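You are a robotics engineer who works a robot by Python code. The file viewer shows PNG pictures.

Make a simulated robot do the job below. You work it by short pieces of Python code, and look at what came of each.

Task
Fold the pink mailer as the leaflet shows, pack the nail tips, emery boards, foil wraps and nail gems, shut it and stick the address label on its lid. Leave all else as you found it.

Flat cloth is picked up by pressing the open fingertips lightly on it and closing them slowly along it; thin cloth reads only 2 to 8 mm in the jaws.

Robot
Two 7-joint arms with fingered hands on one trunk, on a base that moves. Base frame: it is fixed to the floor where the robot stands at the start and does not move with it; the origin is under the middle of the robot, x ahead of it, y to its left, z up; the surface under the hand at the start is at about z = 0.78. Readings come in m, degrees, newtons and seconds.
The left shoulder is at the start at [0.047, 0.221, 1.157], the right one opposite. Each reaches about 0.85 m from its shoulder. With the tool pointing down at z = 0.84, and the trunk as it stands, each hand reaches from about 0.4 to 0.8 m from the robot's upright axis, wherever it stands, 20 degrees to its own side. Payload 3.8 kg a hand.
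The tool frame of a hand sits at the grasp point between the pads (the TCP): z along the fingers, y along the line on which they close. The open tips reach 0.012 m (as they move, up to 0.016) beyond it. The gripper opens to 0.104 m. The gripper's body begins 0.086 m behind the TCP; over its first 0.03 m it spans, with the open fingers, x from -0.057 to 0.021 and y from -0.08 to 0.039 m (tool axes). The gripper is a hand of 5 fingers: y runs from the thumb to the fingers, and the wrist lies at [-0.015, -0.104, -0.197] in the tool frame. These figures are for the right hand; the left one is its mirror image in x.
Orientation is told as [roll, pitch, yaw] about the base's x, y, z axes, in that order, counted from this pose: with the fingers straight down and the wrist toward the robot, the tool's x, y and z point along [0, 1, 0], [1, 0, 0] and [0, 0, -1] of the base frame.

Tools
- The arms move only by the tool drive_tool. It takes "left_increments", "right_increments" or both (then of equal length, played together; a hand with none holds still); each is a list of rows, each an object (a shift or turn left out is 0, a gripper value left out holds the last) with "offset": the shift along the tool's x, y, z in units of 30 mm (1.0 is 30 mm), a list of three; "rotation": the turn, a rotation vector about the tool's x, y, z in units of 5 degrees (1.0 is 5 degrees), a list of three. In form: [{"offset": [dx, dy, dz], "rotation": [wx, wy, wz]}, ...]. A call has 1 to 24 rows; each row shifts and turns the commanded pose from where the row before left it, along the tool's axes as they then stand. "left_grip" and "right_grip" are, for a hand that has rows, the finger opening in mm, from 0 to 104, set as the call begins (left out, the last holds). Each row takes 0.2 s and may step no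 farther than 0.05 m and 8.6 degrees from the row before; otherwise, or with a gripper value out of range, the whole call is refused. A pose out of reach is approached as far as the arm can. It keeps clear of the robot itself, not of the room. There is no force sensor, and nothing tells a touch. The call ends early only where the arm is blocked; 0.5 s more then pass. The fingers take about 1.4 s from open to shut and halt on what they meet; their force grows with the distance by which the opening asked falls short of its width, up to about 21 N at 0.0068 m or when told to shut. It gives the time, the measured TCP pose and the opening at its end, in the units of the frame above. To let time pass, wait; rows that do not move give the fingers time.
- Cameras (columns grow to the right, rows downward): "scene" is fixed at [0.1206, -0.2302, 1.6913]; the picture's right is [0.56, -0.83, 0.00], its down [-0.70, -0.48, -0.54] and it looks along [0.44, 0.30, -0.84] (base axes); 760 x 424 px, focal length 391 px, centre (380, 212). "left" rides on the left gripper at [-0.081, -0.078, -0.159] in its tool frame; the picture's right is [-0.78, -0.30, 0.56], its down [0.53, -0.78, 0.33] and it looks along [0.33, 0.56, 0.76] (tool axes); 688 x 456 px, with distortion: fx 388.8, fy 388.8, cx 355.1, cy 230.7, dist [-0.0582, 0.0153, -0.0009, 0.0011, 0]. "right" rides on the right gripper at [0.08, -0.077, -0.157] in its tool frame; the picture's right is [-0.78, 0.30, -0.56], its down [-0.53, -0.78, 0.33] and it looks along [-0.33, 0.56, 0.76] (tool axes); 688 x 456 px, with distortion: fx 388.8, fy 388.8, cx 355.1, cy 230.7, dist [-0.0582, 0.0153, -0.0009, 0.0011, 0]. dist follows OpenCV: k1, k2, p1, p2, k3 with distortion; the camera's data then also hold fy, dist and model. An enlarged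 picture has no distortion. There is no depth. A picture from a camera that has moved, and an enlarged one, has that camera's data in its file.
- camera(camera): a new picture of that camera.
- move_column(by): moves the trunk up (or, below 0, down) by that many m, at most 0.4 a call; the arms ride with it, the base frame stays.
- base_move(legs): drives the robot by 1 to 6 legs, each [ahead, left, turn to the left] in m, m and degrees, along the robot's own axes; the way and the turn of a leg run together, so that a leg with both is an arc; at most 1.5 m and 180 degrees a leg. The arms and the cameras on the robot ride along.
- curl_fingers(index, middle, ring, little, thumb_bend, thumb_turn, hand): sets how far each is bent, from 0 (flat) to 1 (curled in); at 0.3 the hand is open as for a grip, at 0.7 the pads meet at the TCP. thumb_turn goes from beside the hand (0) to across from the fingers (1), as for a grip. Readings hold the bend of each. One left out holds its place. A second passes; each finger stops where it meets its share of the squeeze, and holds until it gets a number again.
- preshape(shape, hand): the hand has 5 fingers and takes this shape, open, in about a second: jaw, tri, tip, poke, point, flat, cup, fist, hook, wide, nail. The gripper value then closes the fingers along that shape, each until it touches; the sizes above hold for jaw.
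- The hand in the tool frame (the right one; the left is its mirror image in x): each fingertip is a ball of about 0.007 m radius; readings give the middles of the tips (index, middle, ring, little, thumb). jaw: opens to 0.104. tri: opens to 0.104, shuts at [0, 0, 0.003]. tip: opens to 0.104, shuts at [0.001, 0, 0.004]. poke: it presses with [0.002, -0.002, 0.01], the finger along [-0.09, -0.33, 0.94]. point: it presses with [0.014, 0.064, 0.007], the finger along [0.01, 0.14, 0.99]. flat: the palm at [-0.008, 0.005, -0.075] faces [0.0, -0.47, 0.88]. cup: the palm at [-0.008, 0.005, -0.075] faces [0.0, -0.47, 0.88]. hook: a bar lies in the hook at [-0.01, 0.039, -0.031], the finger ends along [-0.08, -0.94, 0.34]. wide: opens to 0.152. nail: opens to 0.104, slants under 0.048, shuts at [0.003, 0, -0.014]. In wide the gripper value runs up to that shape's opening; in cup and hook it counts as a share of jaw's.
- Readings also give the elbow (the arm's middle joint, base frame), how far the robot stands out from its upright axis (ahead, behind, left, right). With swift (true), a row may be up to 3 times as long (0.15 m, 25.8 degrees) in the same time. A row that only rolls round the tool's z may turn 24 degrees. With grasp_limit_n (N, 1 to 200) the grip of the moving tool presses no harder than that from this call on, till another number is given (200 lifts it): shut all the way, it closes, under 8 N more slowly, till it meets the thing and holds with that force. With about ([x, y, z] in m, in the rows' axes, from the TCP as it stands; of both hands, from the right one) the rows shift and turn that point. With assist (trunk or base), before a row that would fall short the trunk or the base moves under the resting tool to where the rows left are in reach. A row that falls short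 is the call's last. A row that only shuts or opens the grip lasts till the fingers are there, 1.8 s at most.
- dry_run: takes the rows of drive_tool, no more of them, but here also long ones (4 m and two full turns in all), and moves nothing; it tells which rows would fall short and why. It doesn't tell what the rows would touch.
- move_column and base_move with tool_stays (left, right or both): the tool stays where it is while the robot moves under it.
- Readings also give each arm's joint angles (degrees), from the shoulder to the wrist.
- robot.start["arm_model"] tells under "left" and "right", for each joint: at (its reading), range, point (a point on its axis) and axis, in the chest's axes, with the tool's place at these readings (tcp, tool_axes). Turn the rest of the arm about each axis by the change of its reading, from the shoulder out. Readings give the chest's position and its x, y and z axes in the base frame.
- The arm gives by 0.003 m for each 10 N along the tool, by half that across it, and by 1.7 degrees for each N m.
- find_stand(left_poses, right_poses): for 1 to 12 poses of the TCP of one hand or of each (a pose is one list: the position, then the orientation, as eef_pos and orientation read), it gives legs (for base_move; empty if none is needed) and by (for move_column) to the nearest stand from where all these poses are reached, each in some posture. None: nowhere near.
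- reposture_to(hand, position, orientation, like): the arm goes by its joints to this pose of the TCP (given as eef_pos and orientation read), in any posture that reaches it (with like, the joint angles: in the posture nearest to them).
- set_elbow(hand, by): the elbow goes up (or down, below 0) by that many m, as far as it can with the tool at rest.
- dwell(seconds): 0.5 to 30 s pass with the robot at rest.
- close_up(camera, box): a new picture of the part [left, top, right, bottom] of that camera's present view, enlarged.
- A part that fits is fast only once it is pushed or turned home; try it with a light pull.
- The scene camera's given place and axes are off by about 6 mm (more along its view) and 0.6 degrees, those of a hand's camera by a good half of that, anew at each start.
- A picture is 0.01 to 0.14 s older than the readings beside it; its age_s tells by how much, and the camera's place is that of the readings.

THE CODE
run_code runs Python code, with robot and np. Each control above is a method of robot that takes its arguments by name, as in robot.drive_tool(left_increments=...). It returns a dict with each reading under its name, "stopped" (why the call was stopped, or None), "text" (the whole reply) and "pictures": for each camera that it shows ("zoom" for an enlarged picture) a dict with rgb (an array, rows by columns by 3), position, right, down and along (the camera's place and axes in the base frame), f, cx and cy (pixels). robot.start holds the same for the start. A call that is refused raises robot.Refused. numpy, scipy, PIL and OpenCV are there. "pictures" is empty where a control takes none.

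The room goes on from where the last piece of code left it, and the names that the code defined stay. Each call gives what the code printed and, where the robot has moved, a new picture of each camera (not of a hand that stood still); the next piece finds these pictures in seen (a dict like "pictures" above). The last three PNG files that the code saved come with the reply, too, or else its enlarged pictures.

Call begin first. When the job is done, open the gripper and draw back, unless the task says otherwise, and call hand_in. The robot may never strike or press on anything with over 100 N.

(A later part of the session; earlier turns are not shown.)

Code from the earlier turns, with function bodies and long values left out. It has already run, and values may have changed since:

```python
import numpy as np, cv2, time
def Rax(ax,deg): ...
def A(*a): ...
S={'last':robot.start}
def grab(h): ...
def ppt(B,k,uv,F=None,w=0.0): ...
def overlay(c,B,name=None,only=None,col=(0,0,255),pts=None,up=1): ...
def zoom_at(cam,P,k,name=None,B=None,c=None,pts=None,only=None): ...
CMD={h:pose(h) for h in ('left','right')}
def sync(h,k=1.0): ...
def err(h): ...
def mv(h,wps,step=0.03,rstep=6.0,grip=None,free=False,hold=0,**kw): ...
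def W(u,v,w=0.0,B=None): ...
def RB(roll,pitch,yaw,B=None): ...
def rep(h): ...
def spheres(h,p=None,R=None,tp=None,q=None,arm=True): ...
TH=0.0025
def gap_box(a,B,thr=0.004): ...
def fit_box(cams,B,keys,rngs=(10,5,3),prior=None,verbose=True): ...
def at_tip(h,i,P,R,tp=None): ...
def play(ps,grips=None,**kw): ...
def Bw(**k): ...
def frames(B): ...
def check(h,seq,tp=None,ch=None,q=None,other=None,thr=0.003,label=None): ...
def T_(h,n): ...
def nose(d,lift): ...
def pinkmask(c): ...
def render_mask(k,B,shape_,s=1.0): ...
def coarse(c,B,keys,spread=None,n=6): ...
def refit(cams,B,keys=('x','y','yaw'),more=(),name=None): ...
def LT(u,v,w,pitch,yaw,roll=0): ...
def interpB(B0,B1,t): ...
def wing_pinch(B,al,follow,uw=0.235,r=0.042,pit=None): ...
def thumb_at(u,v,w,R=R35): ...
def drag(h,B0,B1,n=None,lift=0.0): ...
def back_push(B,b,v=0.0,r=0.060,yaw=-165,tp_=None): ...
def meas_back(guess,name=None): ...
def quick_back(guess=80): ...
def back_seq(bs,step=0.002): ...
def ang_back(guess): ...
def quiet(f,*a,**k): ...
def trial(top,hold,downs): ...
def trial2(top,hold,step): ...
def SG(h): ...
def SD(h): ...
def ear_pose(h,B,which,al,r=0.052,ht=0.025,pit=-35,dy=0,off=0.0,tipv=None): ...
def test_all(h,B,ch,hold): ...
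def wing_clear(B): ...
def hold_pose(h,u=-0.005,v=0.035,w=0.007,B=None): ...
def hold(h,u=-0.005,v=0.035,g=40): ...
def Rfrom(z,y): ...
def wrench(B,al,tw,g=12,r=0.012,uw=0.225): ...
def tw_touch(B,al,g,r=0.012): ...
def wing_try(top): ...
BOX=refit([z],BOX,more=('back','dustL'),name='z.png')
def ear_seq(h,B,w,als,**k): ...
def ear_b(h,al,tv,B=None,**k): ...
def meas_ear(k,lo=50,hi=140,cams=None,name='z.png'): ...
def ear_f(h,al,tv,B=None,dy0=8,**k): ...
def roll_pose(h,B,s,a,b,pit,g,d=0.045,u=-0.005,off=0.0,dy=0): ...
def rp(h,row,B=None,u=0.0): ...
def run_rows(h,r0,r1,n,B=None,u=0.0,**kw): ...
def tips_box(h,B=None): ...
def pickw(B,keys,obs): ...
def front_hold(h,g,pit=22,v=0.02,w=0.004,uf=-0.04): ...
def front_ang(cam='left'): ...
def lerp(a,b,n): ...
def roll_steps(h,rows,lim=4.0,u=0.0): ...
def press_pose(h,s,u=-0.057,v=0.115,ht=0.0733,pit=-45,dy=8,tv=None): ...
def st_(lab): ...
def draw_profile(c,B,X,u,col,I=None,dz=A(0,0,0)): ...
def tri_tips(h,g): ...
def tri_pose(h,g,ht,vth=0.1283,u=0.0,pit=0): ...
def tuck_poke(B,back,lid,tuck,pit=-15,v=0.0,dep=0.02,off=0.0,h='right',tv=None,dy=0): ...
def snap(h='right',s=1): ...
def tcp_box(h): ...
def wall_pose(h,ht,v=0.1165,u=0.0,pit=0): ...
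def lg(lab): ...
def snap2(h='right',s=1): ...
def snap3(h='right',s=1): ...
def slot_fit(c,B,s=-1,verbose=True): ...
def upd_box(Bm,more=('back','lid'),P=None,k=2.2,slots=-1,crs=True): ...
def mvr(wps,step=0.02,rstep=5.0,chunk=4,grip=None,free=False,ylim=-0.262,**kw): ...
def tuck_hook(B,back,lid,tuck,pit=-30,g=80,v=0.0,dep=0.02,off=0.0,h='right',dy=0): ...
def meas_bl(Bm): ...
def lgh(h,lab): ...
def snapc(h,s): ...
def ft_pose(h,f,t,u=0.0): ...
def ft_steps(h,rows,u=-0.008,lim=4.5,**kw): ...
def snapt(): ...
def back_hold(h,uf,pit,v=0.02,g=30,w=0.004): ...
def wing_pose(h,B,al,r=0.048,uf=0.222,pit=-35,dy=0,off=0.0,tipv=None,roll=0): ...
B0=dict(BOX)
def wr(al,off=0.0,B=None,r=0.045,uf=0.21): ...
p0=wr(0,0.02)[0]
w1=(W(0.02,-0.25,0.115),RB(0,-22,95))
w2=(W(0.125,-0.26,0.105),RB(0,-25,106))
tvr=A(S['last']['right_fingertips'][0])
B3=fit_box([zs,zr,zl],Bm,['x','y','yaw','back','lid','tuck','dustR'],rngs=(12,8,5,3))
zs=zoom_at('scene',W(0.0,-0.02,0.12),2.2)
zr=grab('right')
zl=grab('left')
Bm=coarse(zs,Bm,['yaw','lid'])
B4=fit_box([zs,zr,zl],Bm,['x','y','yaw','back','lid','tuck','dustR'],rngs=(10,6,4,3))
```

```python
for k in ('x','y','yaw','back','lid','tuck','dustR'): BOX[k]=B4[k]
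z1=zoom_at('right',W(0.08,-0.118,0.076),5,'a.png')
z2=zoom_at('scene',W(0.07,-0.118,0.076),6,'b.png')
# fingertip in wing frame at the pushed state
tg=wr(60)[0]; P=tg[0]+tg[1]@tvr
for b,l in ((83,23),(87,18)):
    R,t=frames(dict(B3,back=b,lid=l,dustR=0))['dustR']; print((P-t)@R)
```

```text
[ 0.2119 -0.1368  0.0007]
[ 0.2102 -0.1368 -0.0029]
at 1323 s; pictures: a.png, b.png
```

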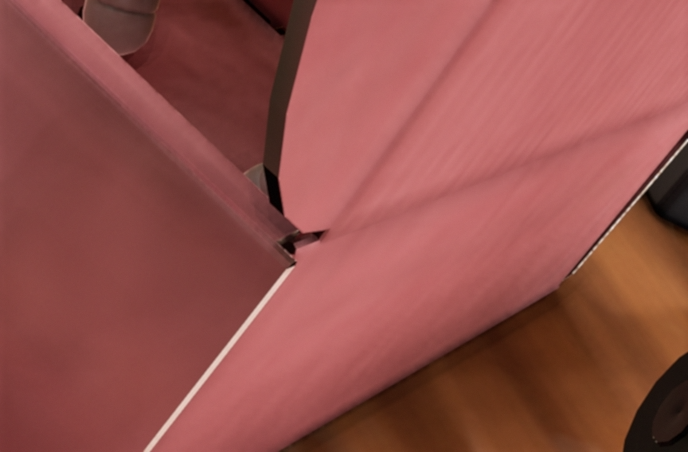

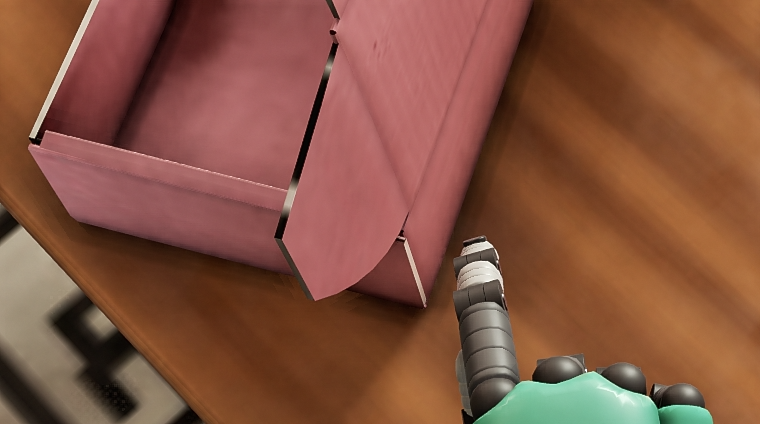

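```python
for v in (-0.01,-0.025):
  for g in (80,95):
    for dy in (0,-10):
        tg=(W(-0.003,v,0.006),RB(0,0.5,dy))
        check('left',[((v,g,dy),tg,Bw(dustR=128,lid=5)),('lean',tg,Bw(dustR=60,lid=25,back=88))],tp=T_('left',g),thr=0.012)
```

```text
(-0.01, 80, 0) [ 49.  38. -56.  79.  74. -52. -31.]  elb [0.15 0.5  1.04]  ['table:middle3 -2'] ['base:middle3(in) -5', 'back:middle1(in) 11']
lean [ 49.  38. -56.  79.  74. -52. -31.]  elb [0.15 0.5  1.04]  ['table:middle3 -2'] ['base:middle3(in) -5', 'back:middle1(in) 8']
(-0.01, 80, -10) [ 51.  36. -56.  73.  81. -56. -46.]  elb [0.15 0.49 1.04]  ['table:middle3 -2'] ['base:middle3(in) -5', 'back:middle1(in) 10']
lean [ 51.  36. -56.  73.  81. -56. -46.]  elb [0.15 0.49 1.04]  ['table:middle3 -2'] ['base:middle3(in) -5', 'back:middle1(in) 7']
(-0.01, 95, 0) [ 49.  38. -56.  79.  74. -52. -31.]  elb [0.15 0.5  1.04]  ['table:middle3 -2'] ['base:middle3(in) -5', 'front:thumb2(in) 9', 'back:middle2(in) 7']
lean [ 49.  38. -56.  79.  74. -52. -31.]  elb [0.15 0.5  1.04]  ['table:middle3 -2'] ['base:middle3(in) -5', 'front:thumb2(in) 9', 'back:middle1(in) 6']
(-0.01, 95, -10) [ 51.  36. -56.  73.  81. -56. -46.]  elb [0.15 0.49 1.04]  ['table:middle3 -2'] ['base:middle3(in) -5', 'front:thumb2(in) 9', 'back:middle2(in) 6']
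lean [ 51.  36. -56.  73.  81. -56. -46.]  elb [0.15 0.49 1.04]  ['table:middle3 -2'] ['base:middle3(in) -5', 'front:thumb2(in) 9', 'back:middle1(in) 5']
(-0.025, 80, 0) [ 48.  39. -57.  82.  72. -51. -28.]  elb [0.14 0.51 1.03]  ['table:middle3 -2'] ['base:middle3(in) -5', 'back:middle1(in) 11']
lean [ 48.  39. -57.  82.  72. -51. -28.]  elb [0.14 0.51 1.03]  ['table:middle3 -2'] ['base:middle3(in) -5', 'back:middle1(in) 8']
(-0.025, 80, -10) [ 50.  37. -57.  77.  80. -55. -43.]  elb [0.15 0.5  1.04]  ['table:middle3 -2'] ['base:middle3(in) -5', 'back:middle1(in) 10']
lean [ 50.  37. -57.  77.  80. -55. -43.]  elb [0.15 0.5  1.04]  ['table:middle3 -2'] ['base:middle3(in) -5', 'back:middle1(in) 7']
(-0.025, 95, 0) [ 48.  39. -57.  82.  72. -51. -28.]  elb [0.14 0.51 1.03]  ['table:middle3 -2'] ['base:middle3(in) -5', 'front:thumb2(in) 9', 'back:middle2(in) 7']
lean [ 48.  39. -57.  82.  72. -51. -28.]  elb [0.14 0.51 1.03]  ['table:middle3 -2'] ['base:middle3(in) -5', 'front:thumb2(in) 9', 'back:middle1(in) 6']
(-0.025, 95, -10) [ 50.  37. -57.  77.  80. -55. -43.]  elb [0.15 0.5  1.04]  ['table:middle3 -2'] ['base:middle3(in) -5', 'front:thumb2(in) 9', 'back:middle2(in) 6']
lean [ 50.  37. -57.  77.  80. -55. -43.]  elb [0.15 0.5  1.04]  ['table:middle3 -2'] ['base:middle3(in) -5', 'front:thumb2(in) 9', 'back:middle1(in) 5']
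at 1323 s; pictures: none, as the robot has not moved
```

```python
c=CMD['left']; mv('left',(c[0]+A(0,0,0.016),c[1]),step=0.006)
tg=(W(-0.003,-0.025,0.0055),RB(0,0.5,-3))
mv('left',(tg[0]+A(0,0,0.016),tg[1]),step=0.012,grip=88,hold=4,free=True)
mv('left',tg,step=0.004); rep('left')
zs=zoom_at('scene',W(0.0,-0.02,0.12),2.2); zr=grab('right')
B4=fit_box([zs,zr],dict(BOX),['x','y','yaw','lid'],rngs=(5,3))
for k in ('x','y','yaw','lid'): BOX[k]=B4[k]
B0=dict(BOX); B0['x']-=0.001
def wr(al,off=0.0,r=0.053,uf=0.222,ls=1.0):
    lean=ls*float(np.interp(al,[0,15,30,50,75,100,125],[0,11,16,15,6,-2,-8]))
    B=dict(B0,back=B0['back']+lean*0.2,lid=B0['lid']+lean*0.8)
    return wing_pose('right',B,al,r=r,uf=uf,pit=-32,dy=float(np.interp(al,[0,125],[-18,10])),off=off,tipv=tvr)
check('right',[(a,)+wr(a) for a in (0,20,45,70,100,125)],tp=T_('right','point'),other=spheres('left'))
mvr(wr(0,0.012)[0],step=0.01,free=True)
play({'right':[wr(0,0.005)[0]]+[wr(a)[0] for a in np.arange(0,45.1,2.5)]}); rep('right')
def look(Bm,keys=['x','y','yaw','back','lid','dustR'],rngs=(8,5,3),h='right',co=None):
    zs=zoom_at('scene',W(0.0,-SG(h)*-0.02,0.12),2.2); zr=grab(h)
    if co: Bm=coarse(zs,Bm,co)
    B=fit_box([zs,zr],Bm,keys,rngs=rngs); overlay(zs,B,'a.png'); overlay(zr,B,'b.png',up=1.3); return B
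B5=look(wr(45)[1],co=['lid','dustR'])
```

```text
left err mm [ 0.4 -0.3  6.2] deg [-0.5 -0.3  0. ] bend [0.37, 0.37, 0.36, 0.37, 0.36, 0.98] J [47.9, 38.8, -56.0, 81.7, 74.4, -52.4, -32.5] elb [0.1429, 0.5096, 1.0345]
{'x': 0.4177, 'y': 0.1837, 'yaw': -70.4799, 'lid': 10.4904} n 91 med 0.64
0 [  6.  41. -22. 119.  68. -35. -32.]  elb [-0.2  -0.22  0.97] (0.133, 'index3', 'palm') [] ['dustR:index3(out) -1']
20 [ -1.  31. -21. 124.  48. -38. -22.]  elb [-0.22 -0.17  0.95] (0.119, 'index3', 'palm') [] ['dustR:index3(out) -1']
45 [ -7.  20. -23. 126.  31. -39. -17.]  elb [-0.24 -0.11  0.92] (0.101, 'index2', 'cam') [] ['dustR:index3(out) -1']
70 [ -8.  11. -24. 126.  18. -41. -14.]  elb [-0.23 -0.06  0.91] (0.089, 'index2', 'cam') [] ['dustR:index3(out) -2']
100 [ -8.   1. -25. 123.   5. -43. -11.]  elb [-0.22 -0.01  0.91] (0.069, 'index3', 'palm') [] ['dustR:index3(out) -2']
125 [ -7.  -7. -24. 120.  -4. -43.  -8.]  elb [-0.2   0.02  0.91] (0.057, 'index3', 'palm') [] ['dustR:index3(out) -2']
elbow min y -0.2406 [-0.1925, -0.2406, 0.9944]
right err mm [-2.2 -1.4  0.4] deg [ 0.2  0.1 -0. ] bend [0.29, 1.0, 1.0, 1.0, 0.99, 0.87] J [-4.2, 26.7, -25.6, 126.6, 29.0, -36.3, -9.1] elb [-0.2258, -0.1414, 0.9366]
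{'x': 0.4172, 'y': 0.1849, 'yaw': -70.0878, 'back': 79.567, 'lid': 28.5547, 'dustR': 56.0867} n 74 med 0.45
at 1333 s; pictures: scene, right, left, a.png, b.png
```

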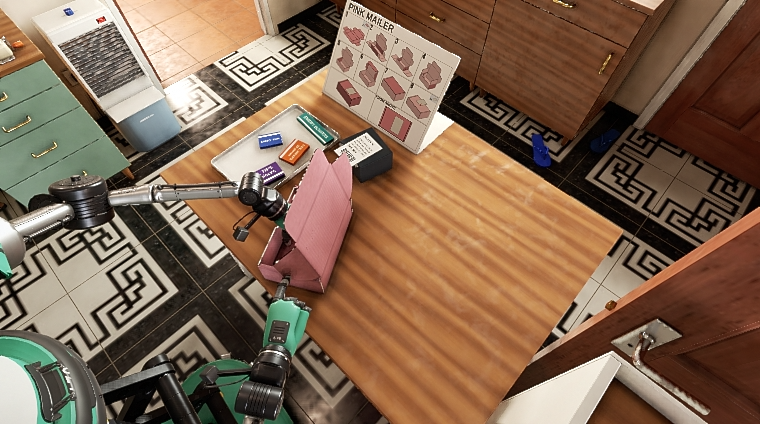

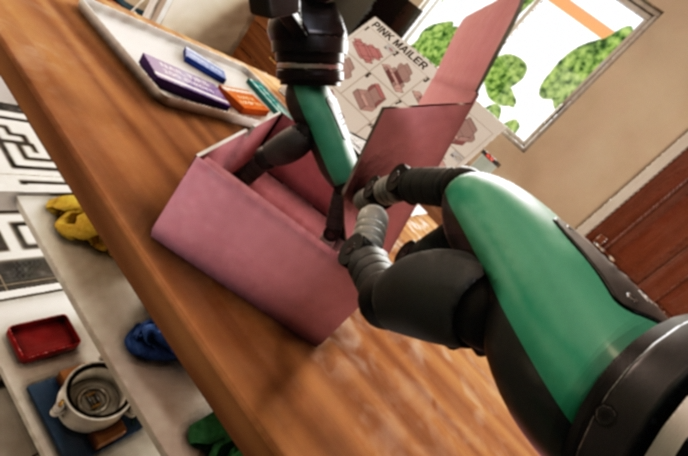

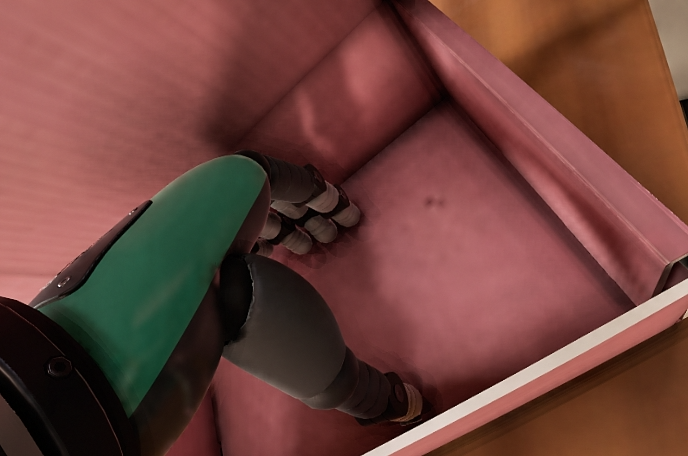

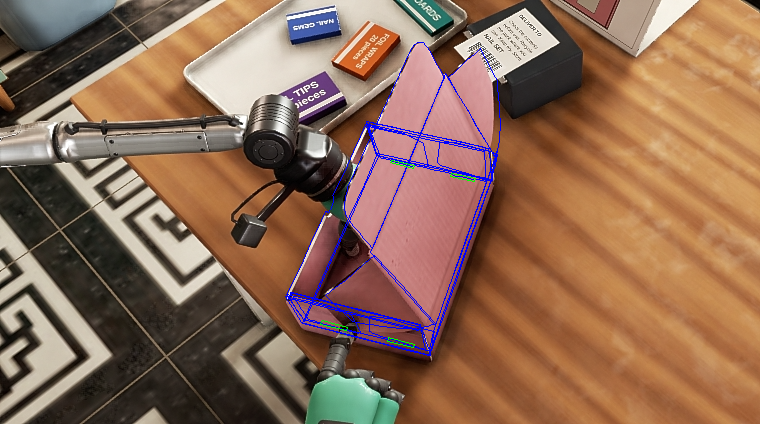

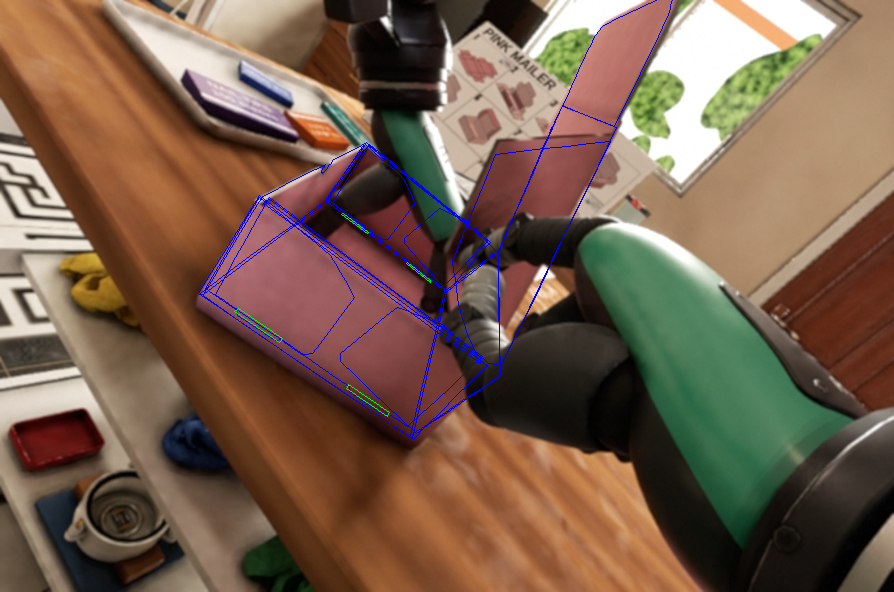

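```python
play({'right':[wr(a,r=float(np.interp(a,[45,70],[0.053,0.050])))[0] for a in np.arange(47.5,90.1,2.5)]}); rep('right')
B5=look(wr(90)[1],keys=['x','y','yaw','lid','dustR'],co=['lid','dustR'])
```

```text
right err mm [-2.9 -1.  -0.4] deg [-0.2 -0.3 -0. ] bend [0.28, 1.0, 1.0, 1.0, 0.99, 0.87] J [-4.2, 13.1, -28.3, 124.8, 6.2, -41.1, 0.9] elb [-0.2141, -0.0759, 0.9107]
{'x': 0.4182, 'y': 0.1852, 'yaw': -70.4401, 'lid': 7.7682, 'dustR': 88.7521} n 64 med 0.73
at 1337 s; pictures: scene, right, a.png, b.png
```

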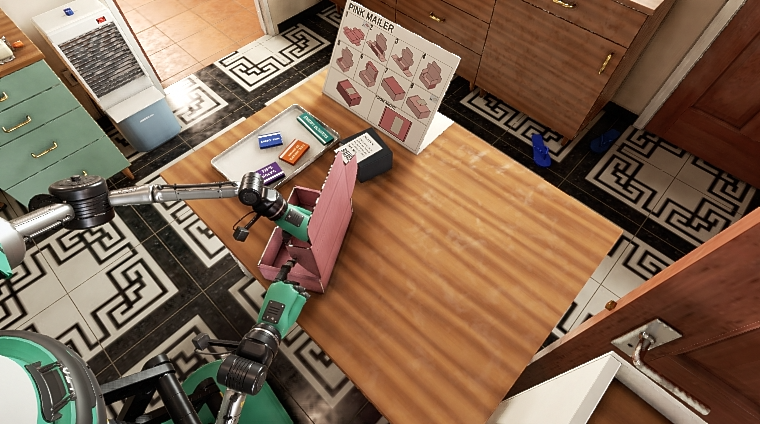

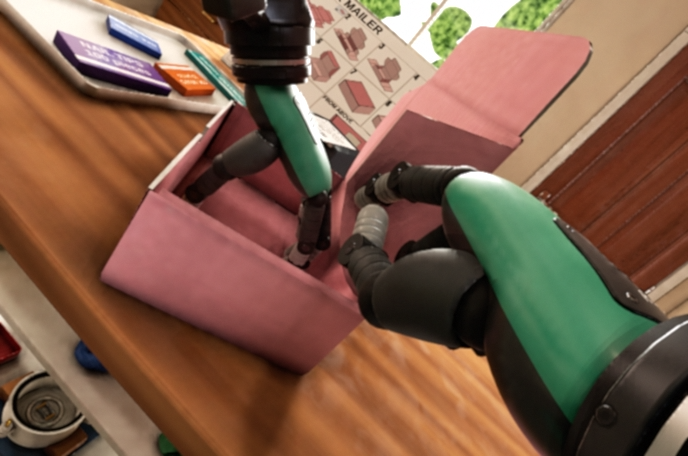

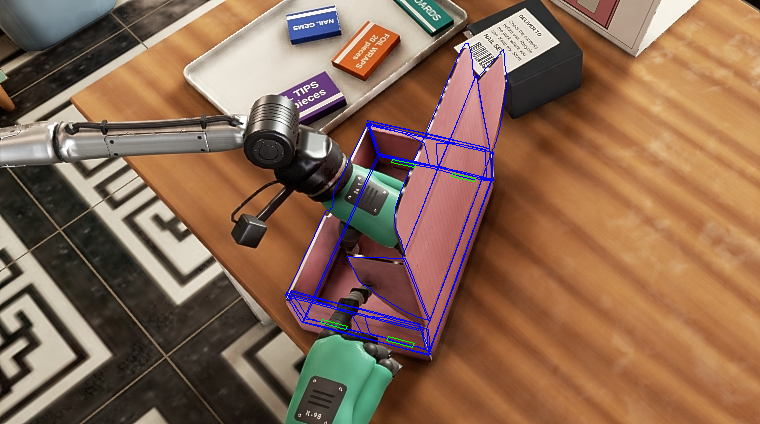

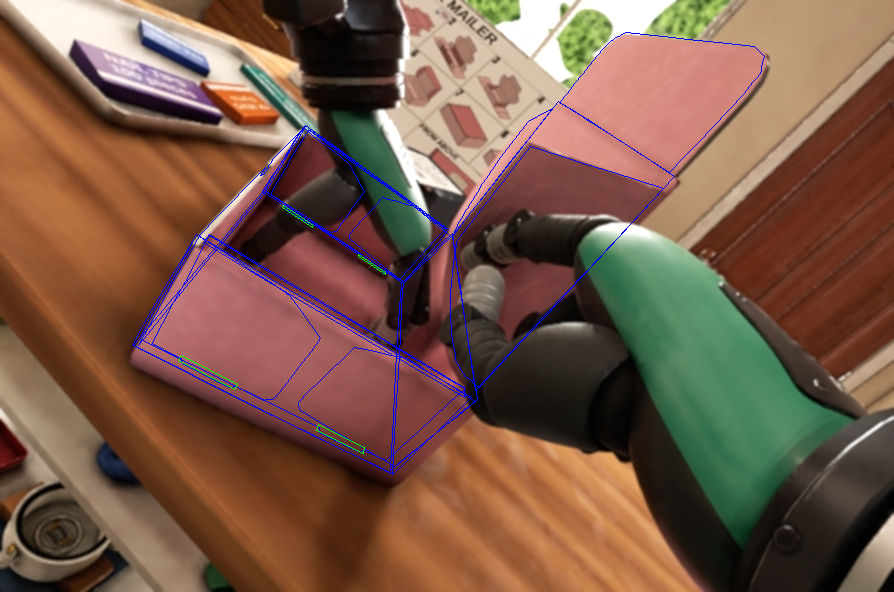

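```python
play({'right':[wr(a,r=0.050)[0] for a in np.arange(92.5,127.6,2.5)]}); rep('right')
B5=look(wr(127)[1],keys=['x','y','yaw','lid','dustR'],co=['lid','dustR'])
```

```text
right err mm [ 0.2 -1.1  0.2] deg [-0.1 -0.2  0. ] bend [0.27, 1.0, 1.0, 1.0, 0.99, 0.87] J [4.6, 13.4, -34.7, 120.1, -8.9, -45.3, 20.3] elb [-0.1712, -0.0845, 0.9149]
{'x': 0.4194, 'y': 0.1846, 'yaw': -70.7732, 'lid': -0.6669, 'dustR': 127.318} n 71 med 0.93
at 1340 s; pictures: scene, right, a.png, b.png
```

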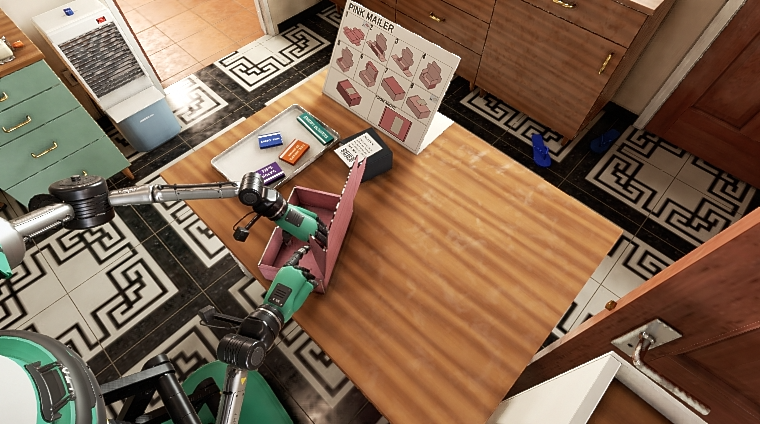

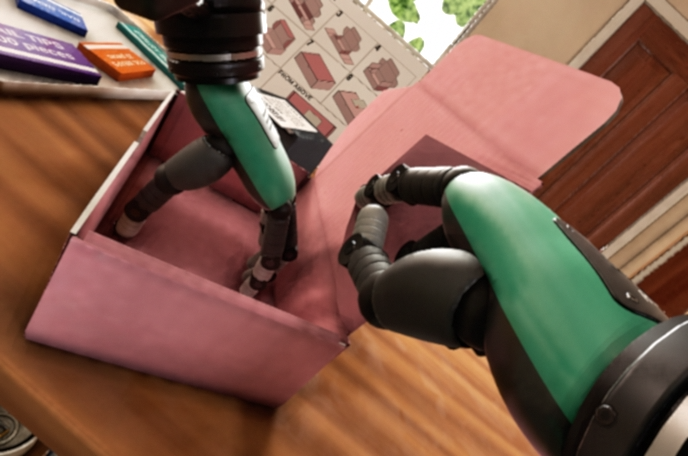

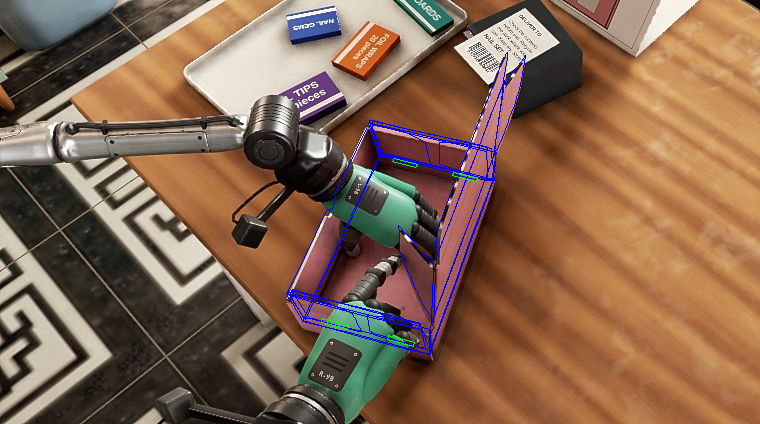

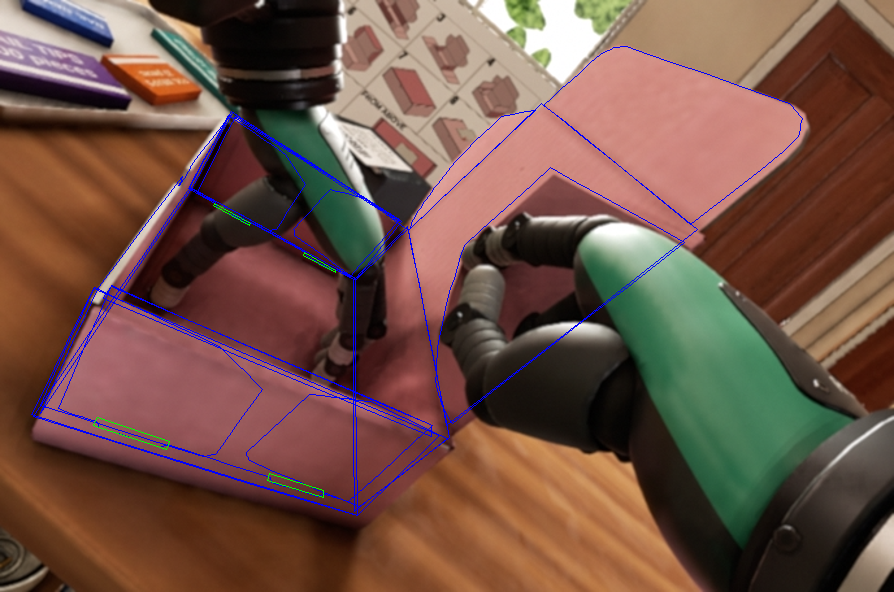

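```python
play({'right':[wr(a,r=0.050,ls=0.3)[0] for a in (120,112,104,96,88,80,72,64,58)]}); sync('right',0.3)
B5=look(dict(B5,back=84,lid=8,dustR=84),keys=['x','y','yaw','lid','dustR'],co=['lid','dustR'])
```

```text
{'x': 0.4196, 'y': 0.1842, 'yaw': -70.9077, 'lid': -1.7202, 'dustR': 77.2461} n 80 med 0.79
at 1342 s; pictures: scene, right, a.png, b.png
```

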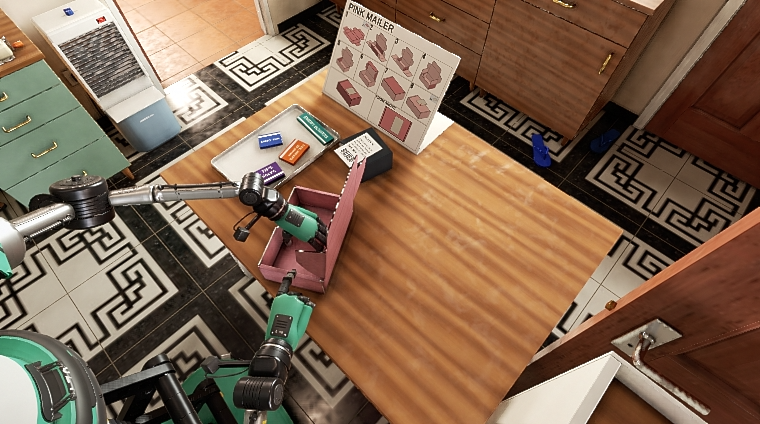

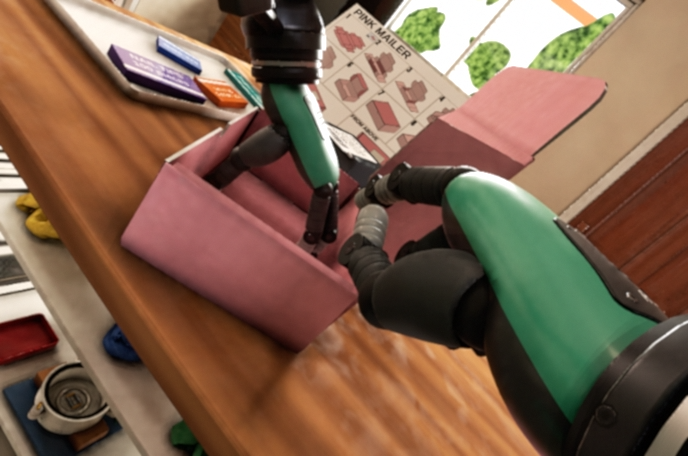

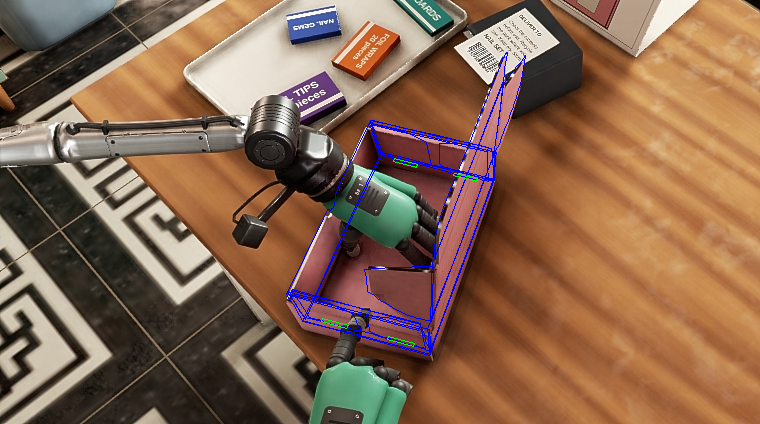

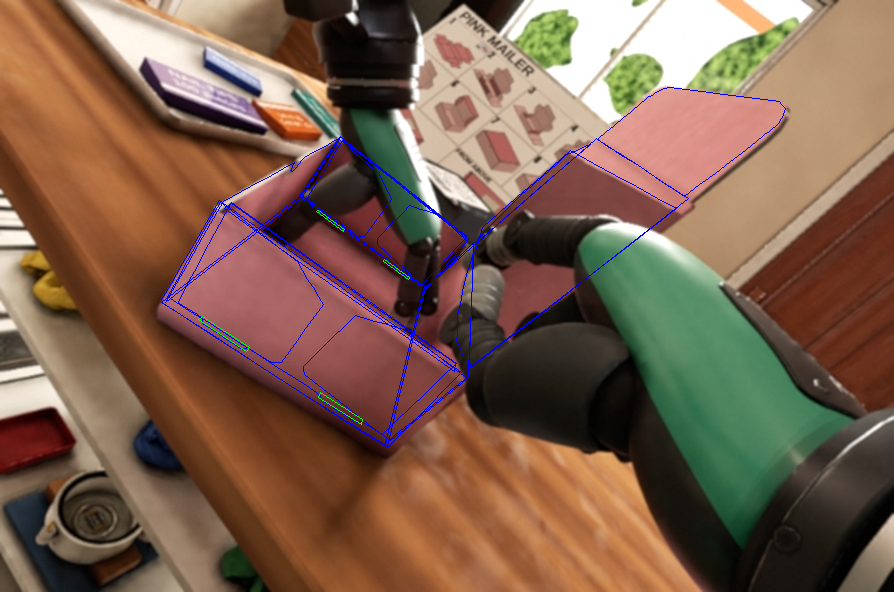

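```python
def wr(al,off=0.0,r=0.048,uf=0.225,lean=None):
    lean=float(np.interp(al,[60,100,125,145],[-8,-10,-13,-16])) if lean is None else lean
    B=dict(B0,back=B0['back']+lean*0.2,lid=B0['lid']+lean*0.8)
    return wing_pose('right',B,al,r=r,uf=uf,pit=-32,dy=float(np.interp(al,[0,125,145],[-18,10,16])),off=off,tipv=tvr)
check('right',[(a,)+wr(a) for a in (70,100,125,142)],tp=T_('right','point'),other=spheres('left'))
print(gap_box(spheres('left'),wr(142)[1],0.02))
play({'right':[wr(a)[0] for a in list(np.arange(62,120,5))+list(np.arange(120,142.1,2))]}); rep('right')
B6=look(wr(142)[1],keys=['x','y','yaw','lid','dustR'],co=['lid','dustR'])
play({'right':[wr(a)[0] for a in (136,128,120,112,104,96,88,80,72,66)]}); sync('right',0.3)
B5=look(dict(B5,back=84,lid=-3,dustR=86),keys=['x','y','yaw','lid','dustR'],co=['lid','dustR'])
```

```text
70 [  6.  33. -34. 126.  14. -37.  16.]  elb [-0.19 -0.18  0.95] (0.098, 'index3', 'palm') [] ['dustR:index3(out) -2']
100 [  5.  22. -35. 124.   1. -43.  19.]  elb [-0.18 -0.13  0.93] (0.078, 'index3', 'palm') [] ['dustR:index3(out) -2']
125 [  6.  15. -35. 121.  -8. -46.  22.]  elb [-0.17 -0.1   0.92] (0.067, 'index3', 'palm') [] ['dustR:index3(out) -1']
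142 [  6.  10. -34. 118. -15. -48.  24.]  elb [-0.16 -0.07  0.91] (0.065, 'index3', 'palm') [] ['dustR:index3(out) -1']
['base:index3(in) 0', 'front:thumb2(in) 12', 'back:middle2(in) 9']
right err mm [-1.6 -0.2  1.3] deg [-0.1 -0.8  0.5] bend [0.3, 1.0, 1.0, 1.0, 0.99, 0.87] J [7.2, 13.0, -35.8, 119.0, -14.9, -47.8, 27.1] elb [-0.162, -0.0873, 0.9144]
{'x': 0.4185, 'y': 0.1838, 'yaw': -70.113, 'lid': -6.2184, 'dustR': 137.0983} n 83 med 1.11
{'x': 0.419, 'y': 0.1842, 'yaw': -69.9486, 'lid': -2.3078, 'dustR': 86.8288} n 82 med 0.74
at 1350 s; pictures: scene, right, a.png, b.png
```

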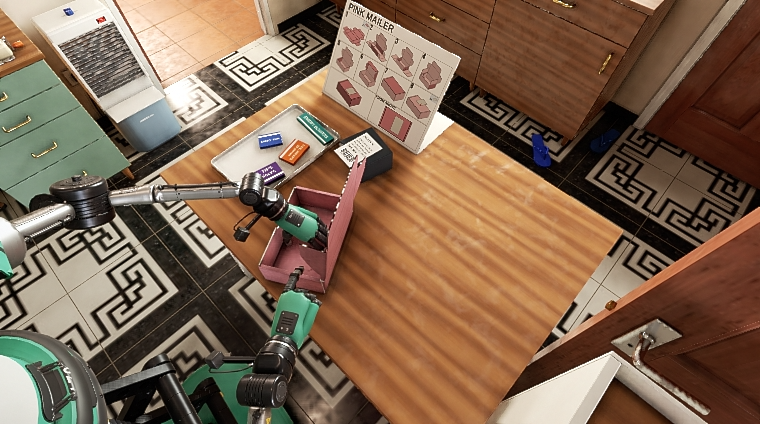

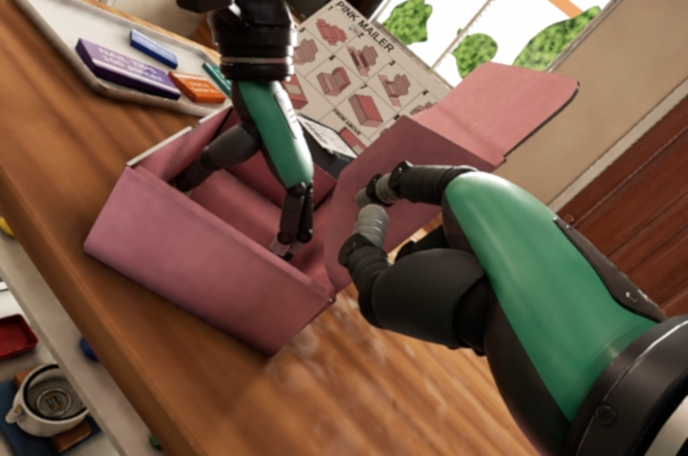

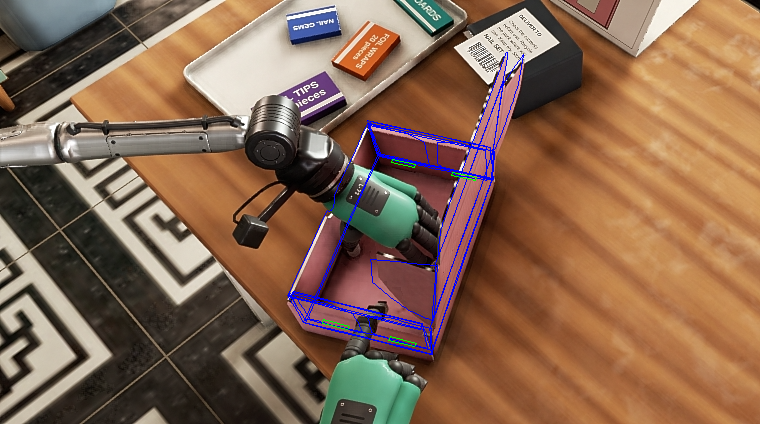

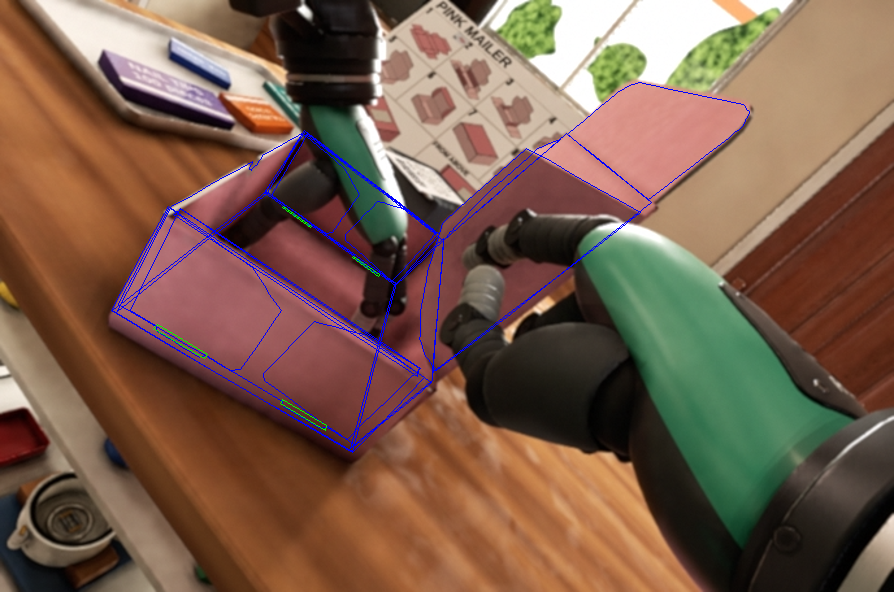

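```python
for k in ('x','y','yaw','back','lid','dustR'): BOX[k]=B5[k]
z=zoom_at('scene',W(0.05,-0.11,0.17),6,'a.png')
overlay(z,BOX,'b.png',only=['dustR','lid','tuck'])
```

```text
at 1350 s; pictures: a.png, b.png
```

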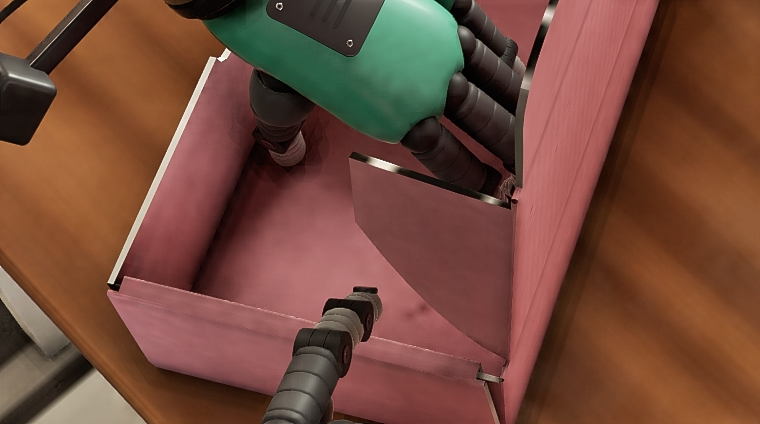

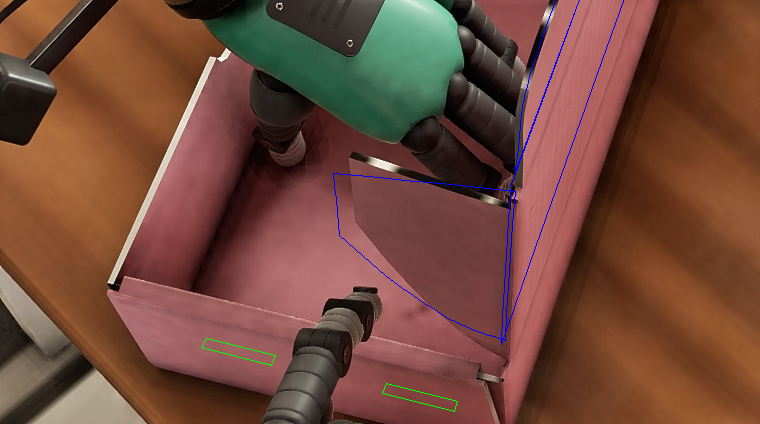

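```python
obs=[('dustR',(0.267,-0.172),(353,152),z,0),('dustR',(0.267,-0.172),(350,158),z,-TH),('dustR',(0.289,-0.109),(511,208),z,-TH),('dustR',(0.2135,-0.172),(356,221),z,-TH),('dustR',(0.15,-0.109),(507,361),z,-TH),
('front',(-0.148,-0.117),(116,287),z,0),('front',(-0.148,-0.117),(109,286),z,-TH),('front',(-0.148,-0.0105),(217,58),z,0),('back',(0.148,-0.117),(503,378),z,-TH)]
B7=pickw(BOX,['x','y','yaw','back','lid','dustR','front'],obs)
overlay(z,B7,'b.png');
```

```text
{'x': 0.4132, 'y': 0.1825, 'yaw': -69.092, 'back': 82.4404, 'lid': -0.0568, 'dustR': 100.9995, 'front': 91.894} [-0.6 -0.6 -1.3 -0.8  1.2  2.2 -0.8 -0.3 -0.3 -1.5 -0.4  0.3  0.6 -0.2 -0.  -0.6  1.9  0.5]
at 1350 s; pictures: b.png
```

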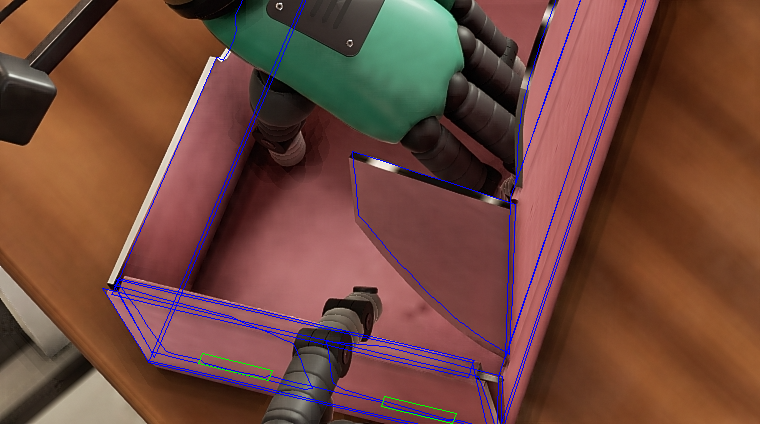

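```python
for k in ('x','y','yaw','back','lid','dustR','front'): BOX[k]=B7[k]
def wi(al,uf=0.262,r=0.05,pit=-15,off=0.0,dy=-5):
    B2=Bw(dustR=al); P=ppt(B2,'dustR',[(uf,-(0.109+r))],w=0.007+off)[0]
    return at_tip('right',0,P,RB(0,pit,90-dy),tvr),B2
up=lambda t,d: (t[0]+A(0,0,d),t[1])
c=CMD['right']
seq=[('up',up(c,0.06),BOX),('above',up(wi(101,off=0.006)[0],0.03),BOX),('in',wi(101,off=0.006)[0],BOX)]+[(a,)+wi(a) for a in (100,85,70,60)]
check('right',seq,tp=T_('right','point'),other=spheres('left'),thr=0.008)
```

```text
up [ 14.  38. -33. 133.  20. -46.  20.]  elb [-0.17 -0.21  0.97] (0.118, 'index3', 'cam') [] []
above [ 38.  28. -38. 120.  37. -72.  14.]  elb [-0.06 -0.19  0.99] (0.121, 'index3', 'palm') [] []
in [ 35.  29. -39. 119.  35. -67.  13.]  elb [-0.07 -0.19  0.98] (0.096, 'index3', 'palm') [] ['dustR:index3(in) 8']
100 [ 34.  30. -38. 120.  35. -68.  13.]  elb [-0.08 -0.19  0.98] (0.099, 'index3', 'palm') [] ['dustR:index3(in) 2']
85 [ 32.  32. -38. 123.  35. -68.  14.]  elb [-0.09 -0.2   0.98] (0.106, 'index3', 'palm') [] ['dustR:index3(in) 2']
70 [ 30.  34. -37. 126.  36. -68.  14.]  elb [-0.1  -0.21  0.98] (0.114, 'index3', 'palm') [] ['dustR:index3(in) 2']
60 [ 29.  35. -36. 127.  36. -67.  14.]  elb [-0.1  -0.21  0.98] (0.12, 'index3', 'cam') [] ['dustR:index3(in) 2']
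at 1350 s; pictures: none, as the robot has not moved
```

```python
a0=wi(101,uf=0.257,off=0.006)[0]
mvr([up(c,0.06),(np.r_[(c[0]+c[1]@tvr-a0[1]@tvr)[:2],a0[0][2]+0.035],a0[1]),up(a0,0.035)],step=0.02,free=True)
mv('right',a0,step=0.008)
play({'right':[wi(a,uf=0.257)[0] for a in np.arange(102,67,-3)]}); rep('right')
z1=zoom_at('scene',W(0.05,-0.11,0.17),6,'a.png',B=Bw(dustR=69),only=['dustR'])
play({'right':[wi(a,uf=0.257)[0] for a in np.arange(72,107,5)]}); mv('right',up(CMD['right'],0.04),step=0.01,free=True)
mvr((CMD['right'][0]+Rax('z',BOX['yaw'])@A(-0.03,-0.09,-0.02),RB(0,-30,90)),free=True)
z=zoom_at('scene',W(0.05,-0.11,0.17),6,'b.png',B=Bw(dustR=90),only=['dustR'])
```

```text
elbow min y -0.2164 [-0.0529, -0.1992, 0.9993]
right err mm [1.1 0.3 0.5] deg [-0.1 -0.  -0. ] bend [0.29, 1.0, 1.0, 1.0, 0.99, 0.87] J [31.5, 35.6, -39.0, 125.6, 35.6, -66.0, 16.1] elb [-0.0928, -0.2167, 0.9891]
NOTE ['right hand out of reach, approached as far as the arm can: row 1 (row 1: joint 4 at its end (1 is at the shoulder); short by 0.007 m and 1.0 degrees)']
errs {'right': array([ 5.6392, -0.7476,  0.7365])}
Traceback (most recent call last):
  File "code230", line 8, in <module>
    mvr((CMD['right'][0]+Rax('z',BOX['yaw'])@A(-0.03,-0.09,-0.02),RB(0,-30,90)),free=True)
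    ~~~^^^^^^^^^^^^^^^^^^^^^^^^^^^^^^^^^^^^^^^^^^^^^^^^^^^^^^^^^^^^^^^^^^^^^^^^^^^^^^^^^^^
  File "code184", line 5, in mvr
    r=play({'right':ps[i:i+chunk]},{'right':grip},**kw); y=r['right_elbow'][1]; ym=min(ym,y)
  File "code32", line 20, in play
    raise RuntimeError('stopped: '+str(r['stopped'])+str(ex))
RuntimeError: stopped: None['right hand out of reach, approached as far as the arm can: row 1 (row 1: joint 4 at its end (1 is at the shoulder); short by 0.007 m and 1.0 degrees)']
at 1363 s; pictures: scene, right, a.png
```

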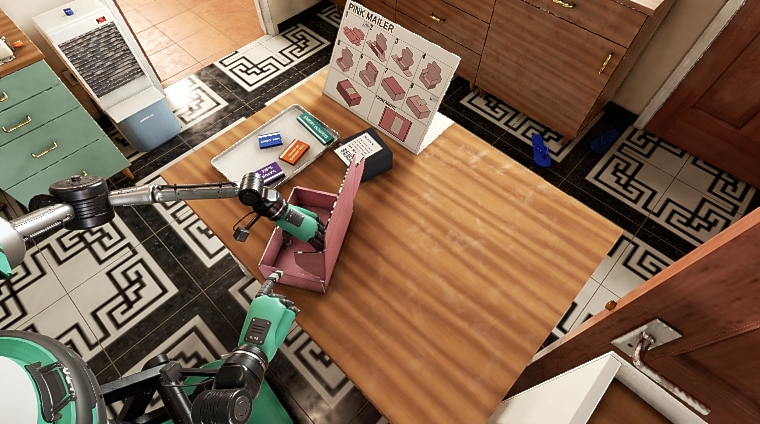

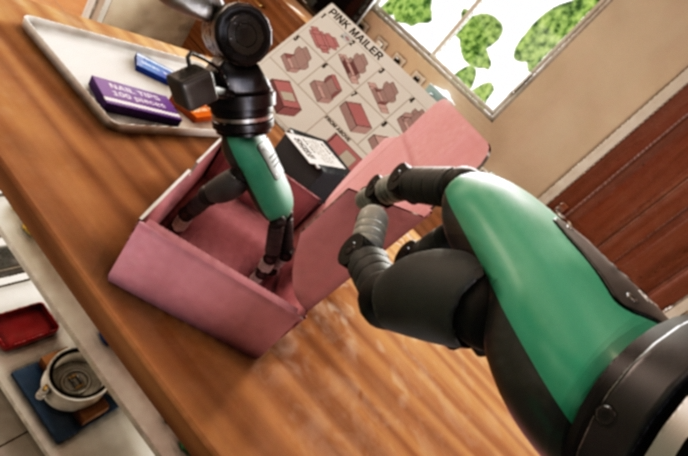

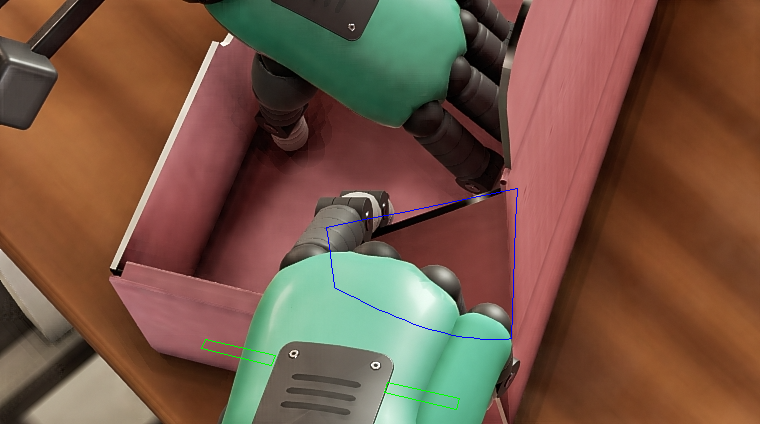

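```python
z=zoom_at('scene',W(0.05,-0.11,0.17),6,'a.png')
overlay(z,Bw(dustR=90),'b.png',only=['dustR','front']);
```

```text
at 1363 s; pictures: a.png, b.png
```

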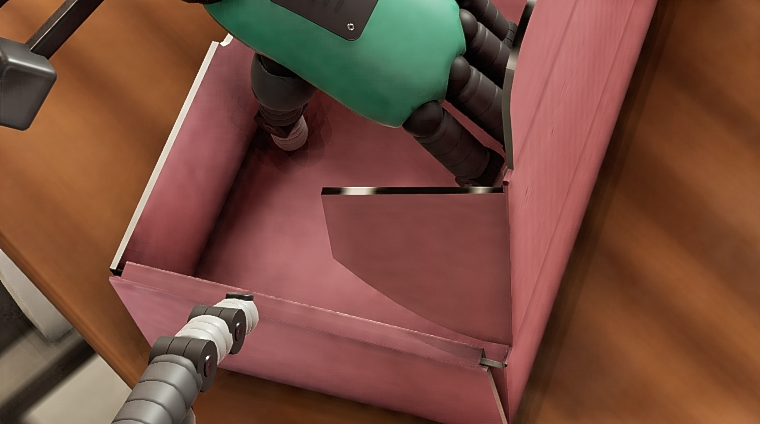

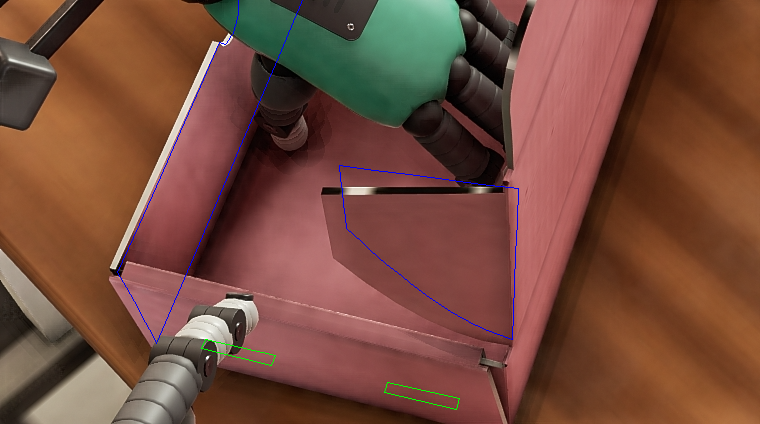

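```python
def wfit(z,a,b,c,d,e,f,g,h_,i,B=None):
    obs=[('dustR',(0.267,-0.172),a,z,0),('dustR',(0.267,-0.172),b,z,-TH),('dustR',(0.289,-0.109),c,z,-TH),('dustR',(0.2135,-0.172),d,z,-TH),('dustR',(0.15,-0.109),e,z,-TH),
    ('front',(-0.148,-0.117),f,z,0),('front',(-0.148,-0.117),g,z,-TH),('front',(-0.148,-0.0105),h_,z,0),('back',(0.148,-0.117),i,z,-TH)]
    return pickw(B or BOX,['x','y','yaw','back','lid','dustR','front'],[o for o in obs if o[2] is not None])
B7=wfit(z,(323,188),(322,194),(504,193),(334,257),(508,345),(118,270),(111,269),(219,42),(504,363))
overlay(z,B7,'b.png');
```

```text
{'x': 0.4132, 'y': 0.1831, 'yaw': -69.3359, 'back': 82.4091, 'lid': 1.067, 'dustR': 81.9055, 'front': 92.2747} [-0.4 -0.4 -1.   0.2  1.8  0.2 -1.9 -0.5  0.2 -0.3 -0.9  0.8  0.1  0.3  0.8 -1.1  1.4  0.5]
at 1363 s; pictures: b.png
```

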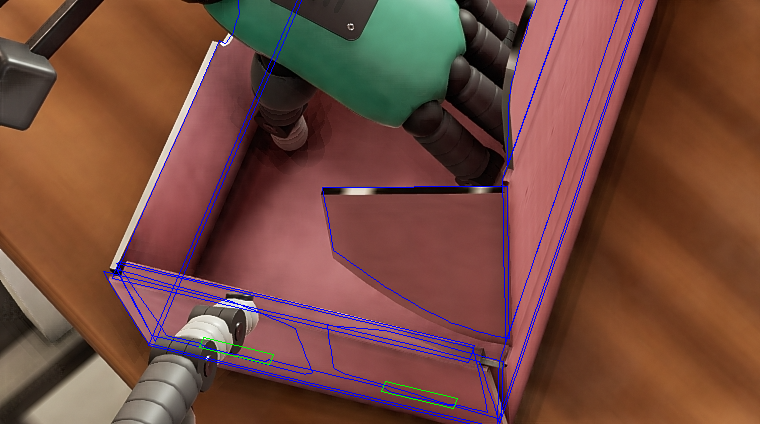

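```python
for k in ('x','y','yaw','back','lid','dustR','front'): BOX[k]=B7[k]
def wo(al,off=0.0): return wing_pose('right',BOX,al,r=0.048,uf=0.235,pit=-30,dy=0,off=off,tipv=tvr)
mvr(wo(82,0.015)[0],step=0.015,free=True)
play({'right':[wo(82,0.007)[0]]+[wo(a)[0] for a in (80,83,86,88,90,91)]}); rep('right')
z1=zoom_at('scene',W(0.05,-0.11,0.17),6,'a.png',B=Bw(dustR=91),only=['dustR'])
mv('right',wo(82,0.02)[0],step=0.008,free=True)
z=zoom_at('scene',W(0.05,-0.11,0.17),6,'b.png',B=Bw(dustR=88),only=['dustR'])
```

```text
elbow min y -0.2112 [-0.1825, -0.2058, 0.9651]
right err mm [0.5 0.3 1.1] deg [ 0.2 -0.2 -0.2] bend [0.29, 1.0, 1.0, 1.0, 0.99, 0.87] J [13.8, 35.0, -38.1, 126.6, 12.2, -43.2, 23.2] elb [-0.1624, -0.1909, 0.9546]
at 1369 s; pictures: scene, right, a.png, b.png
```

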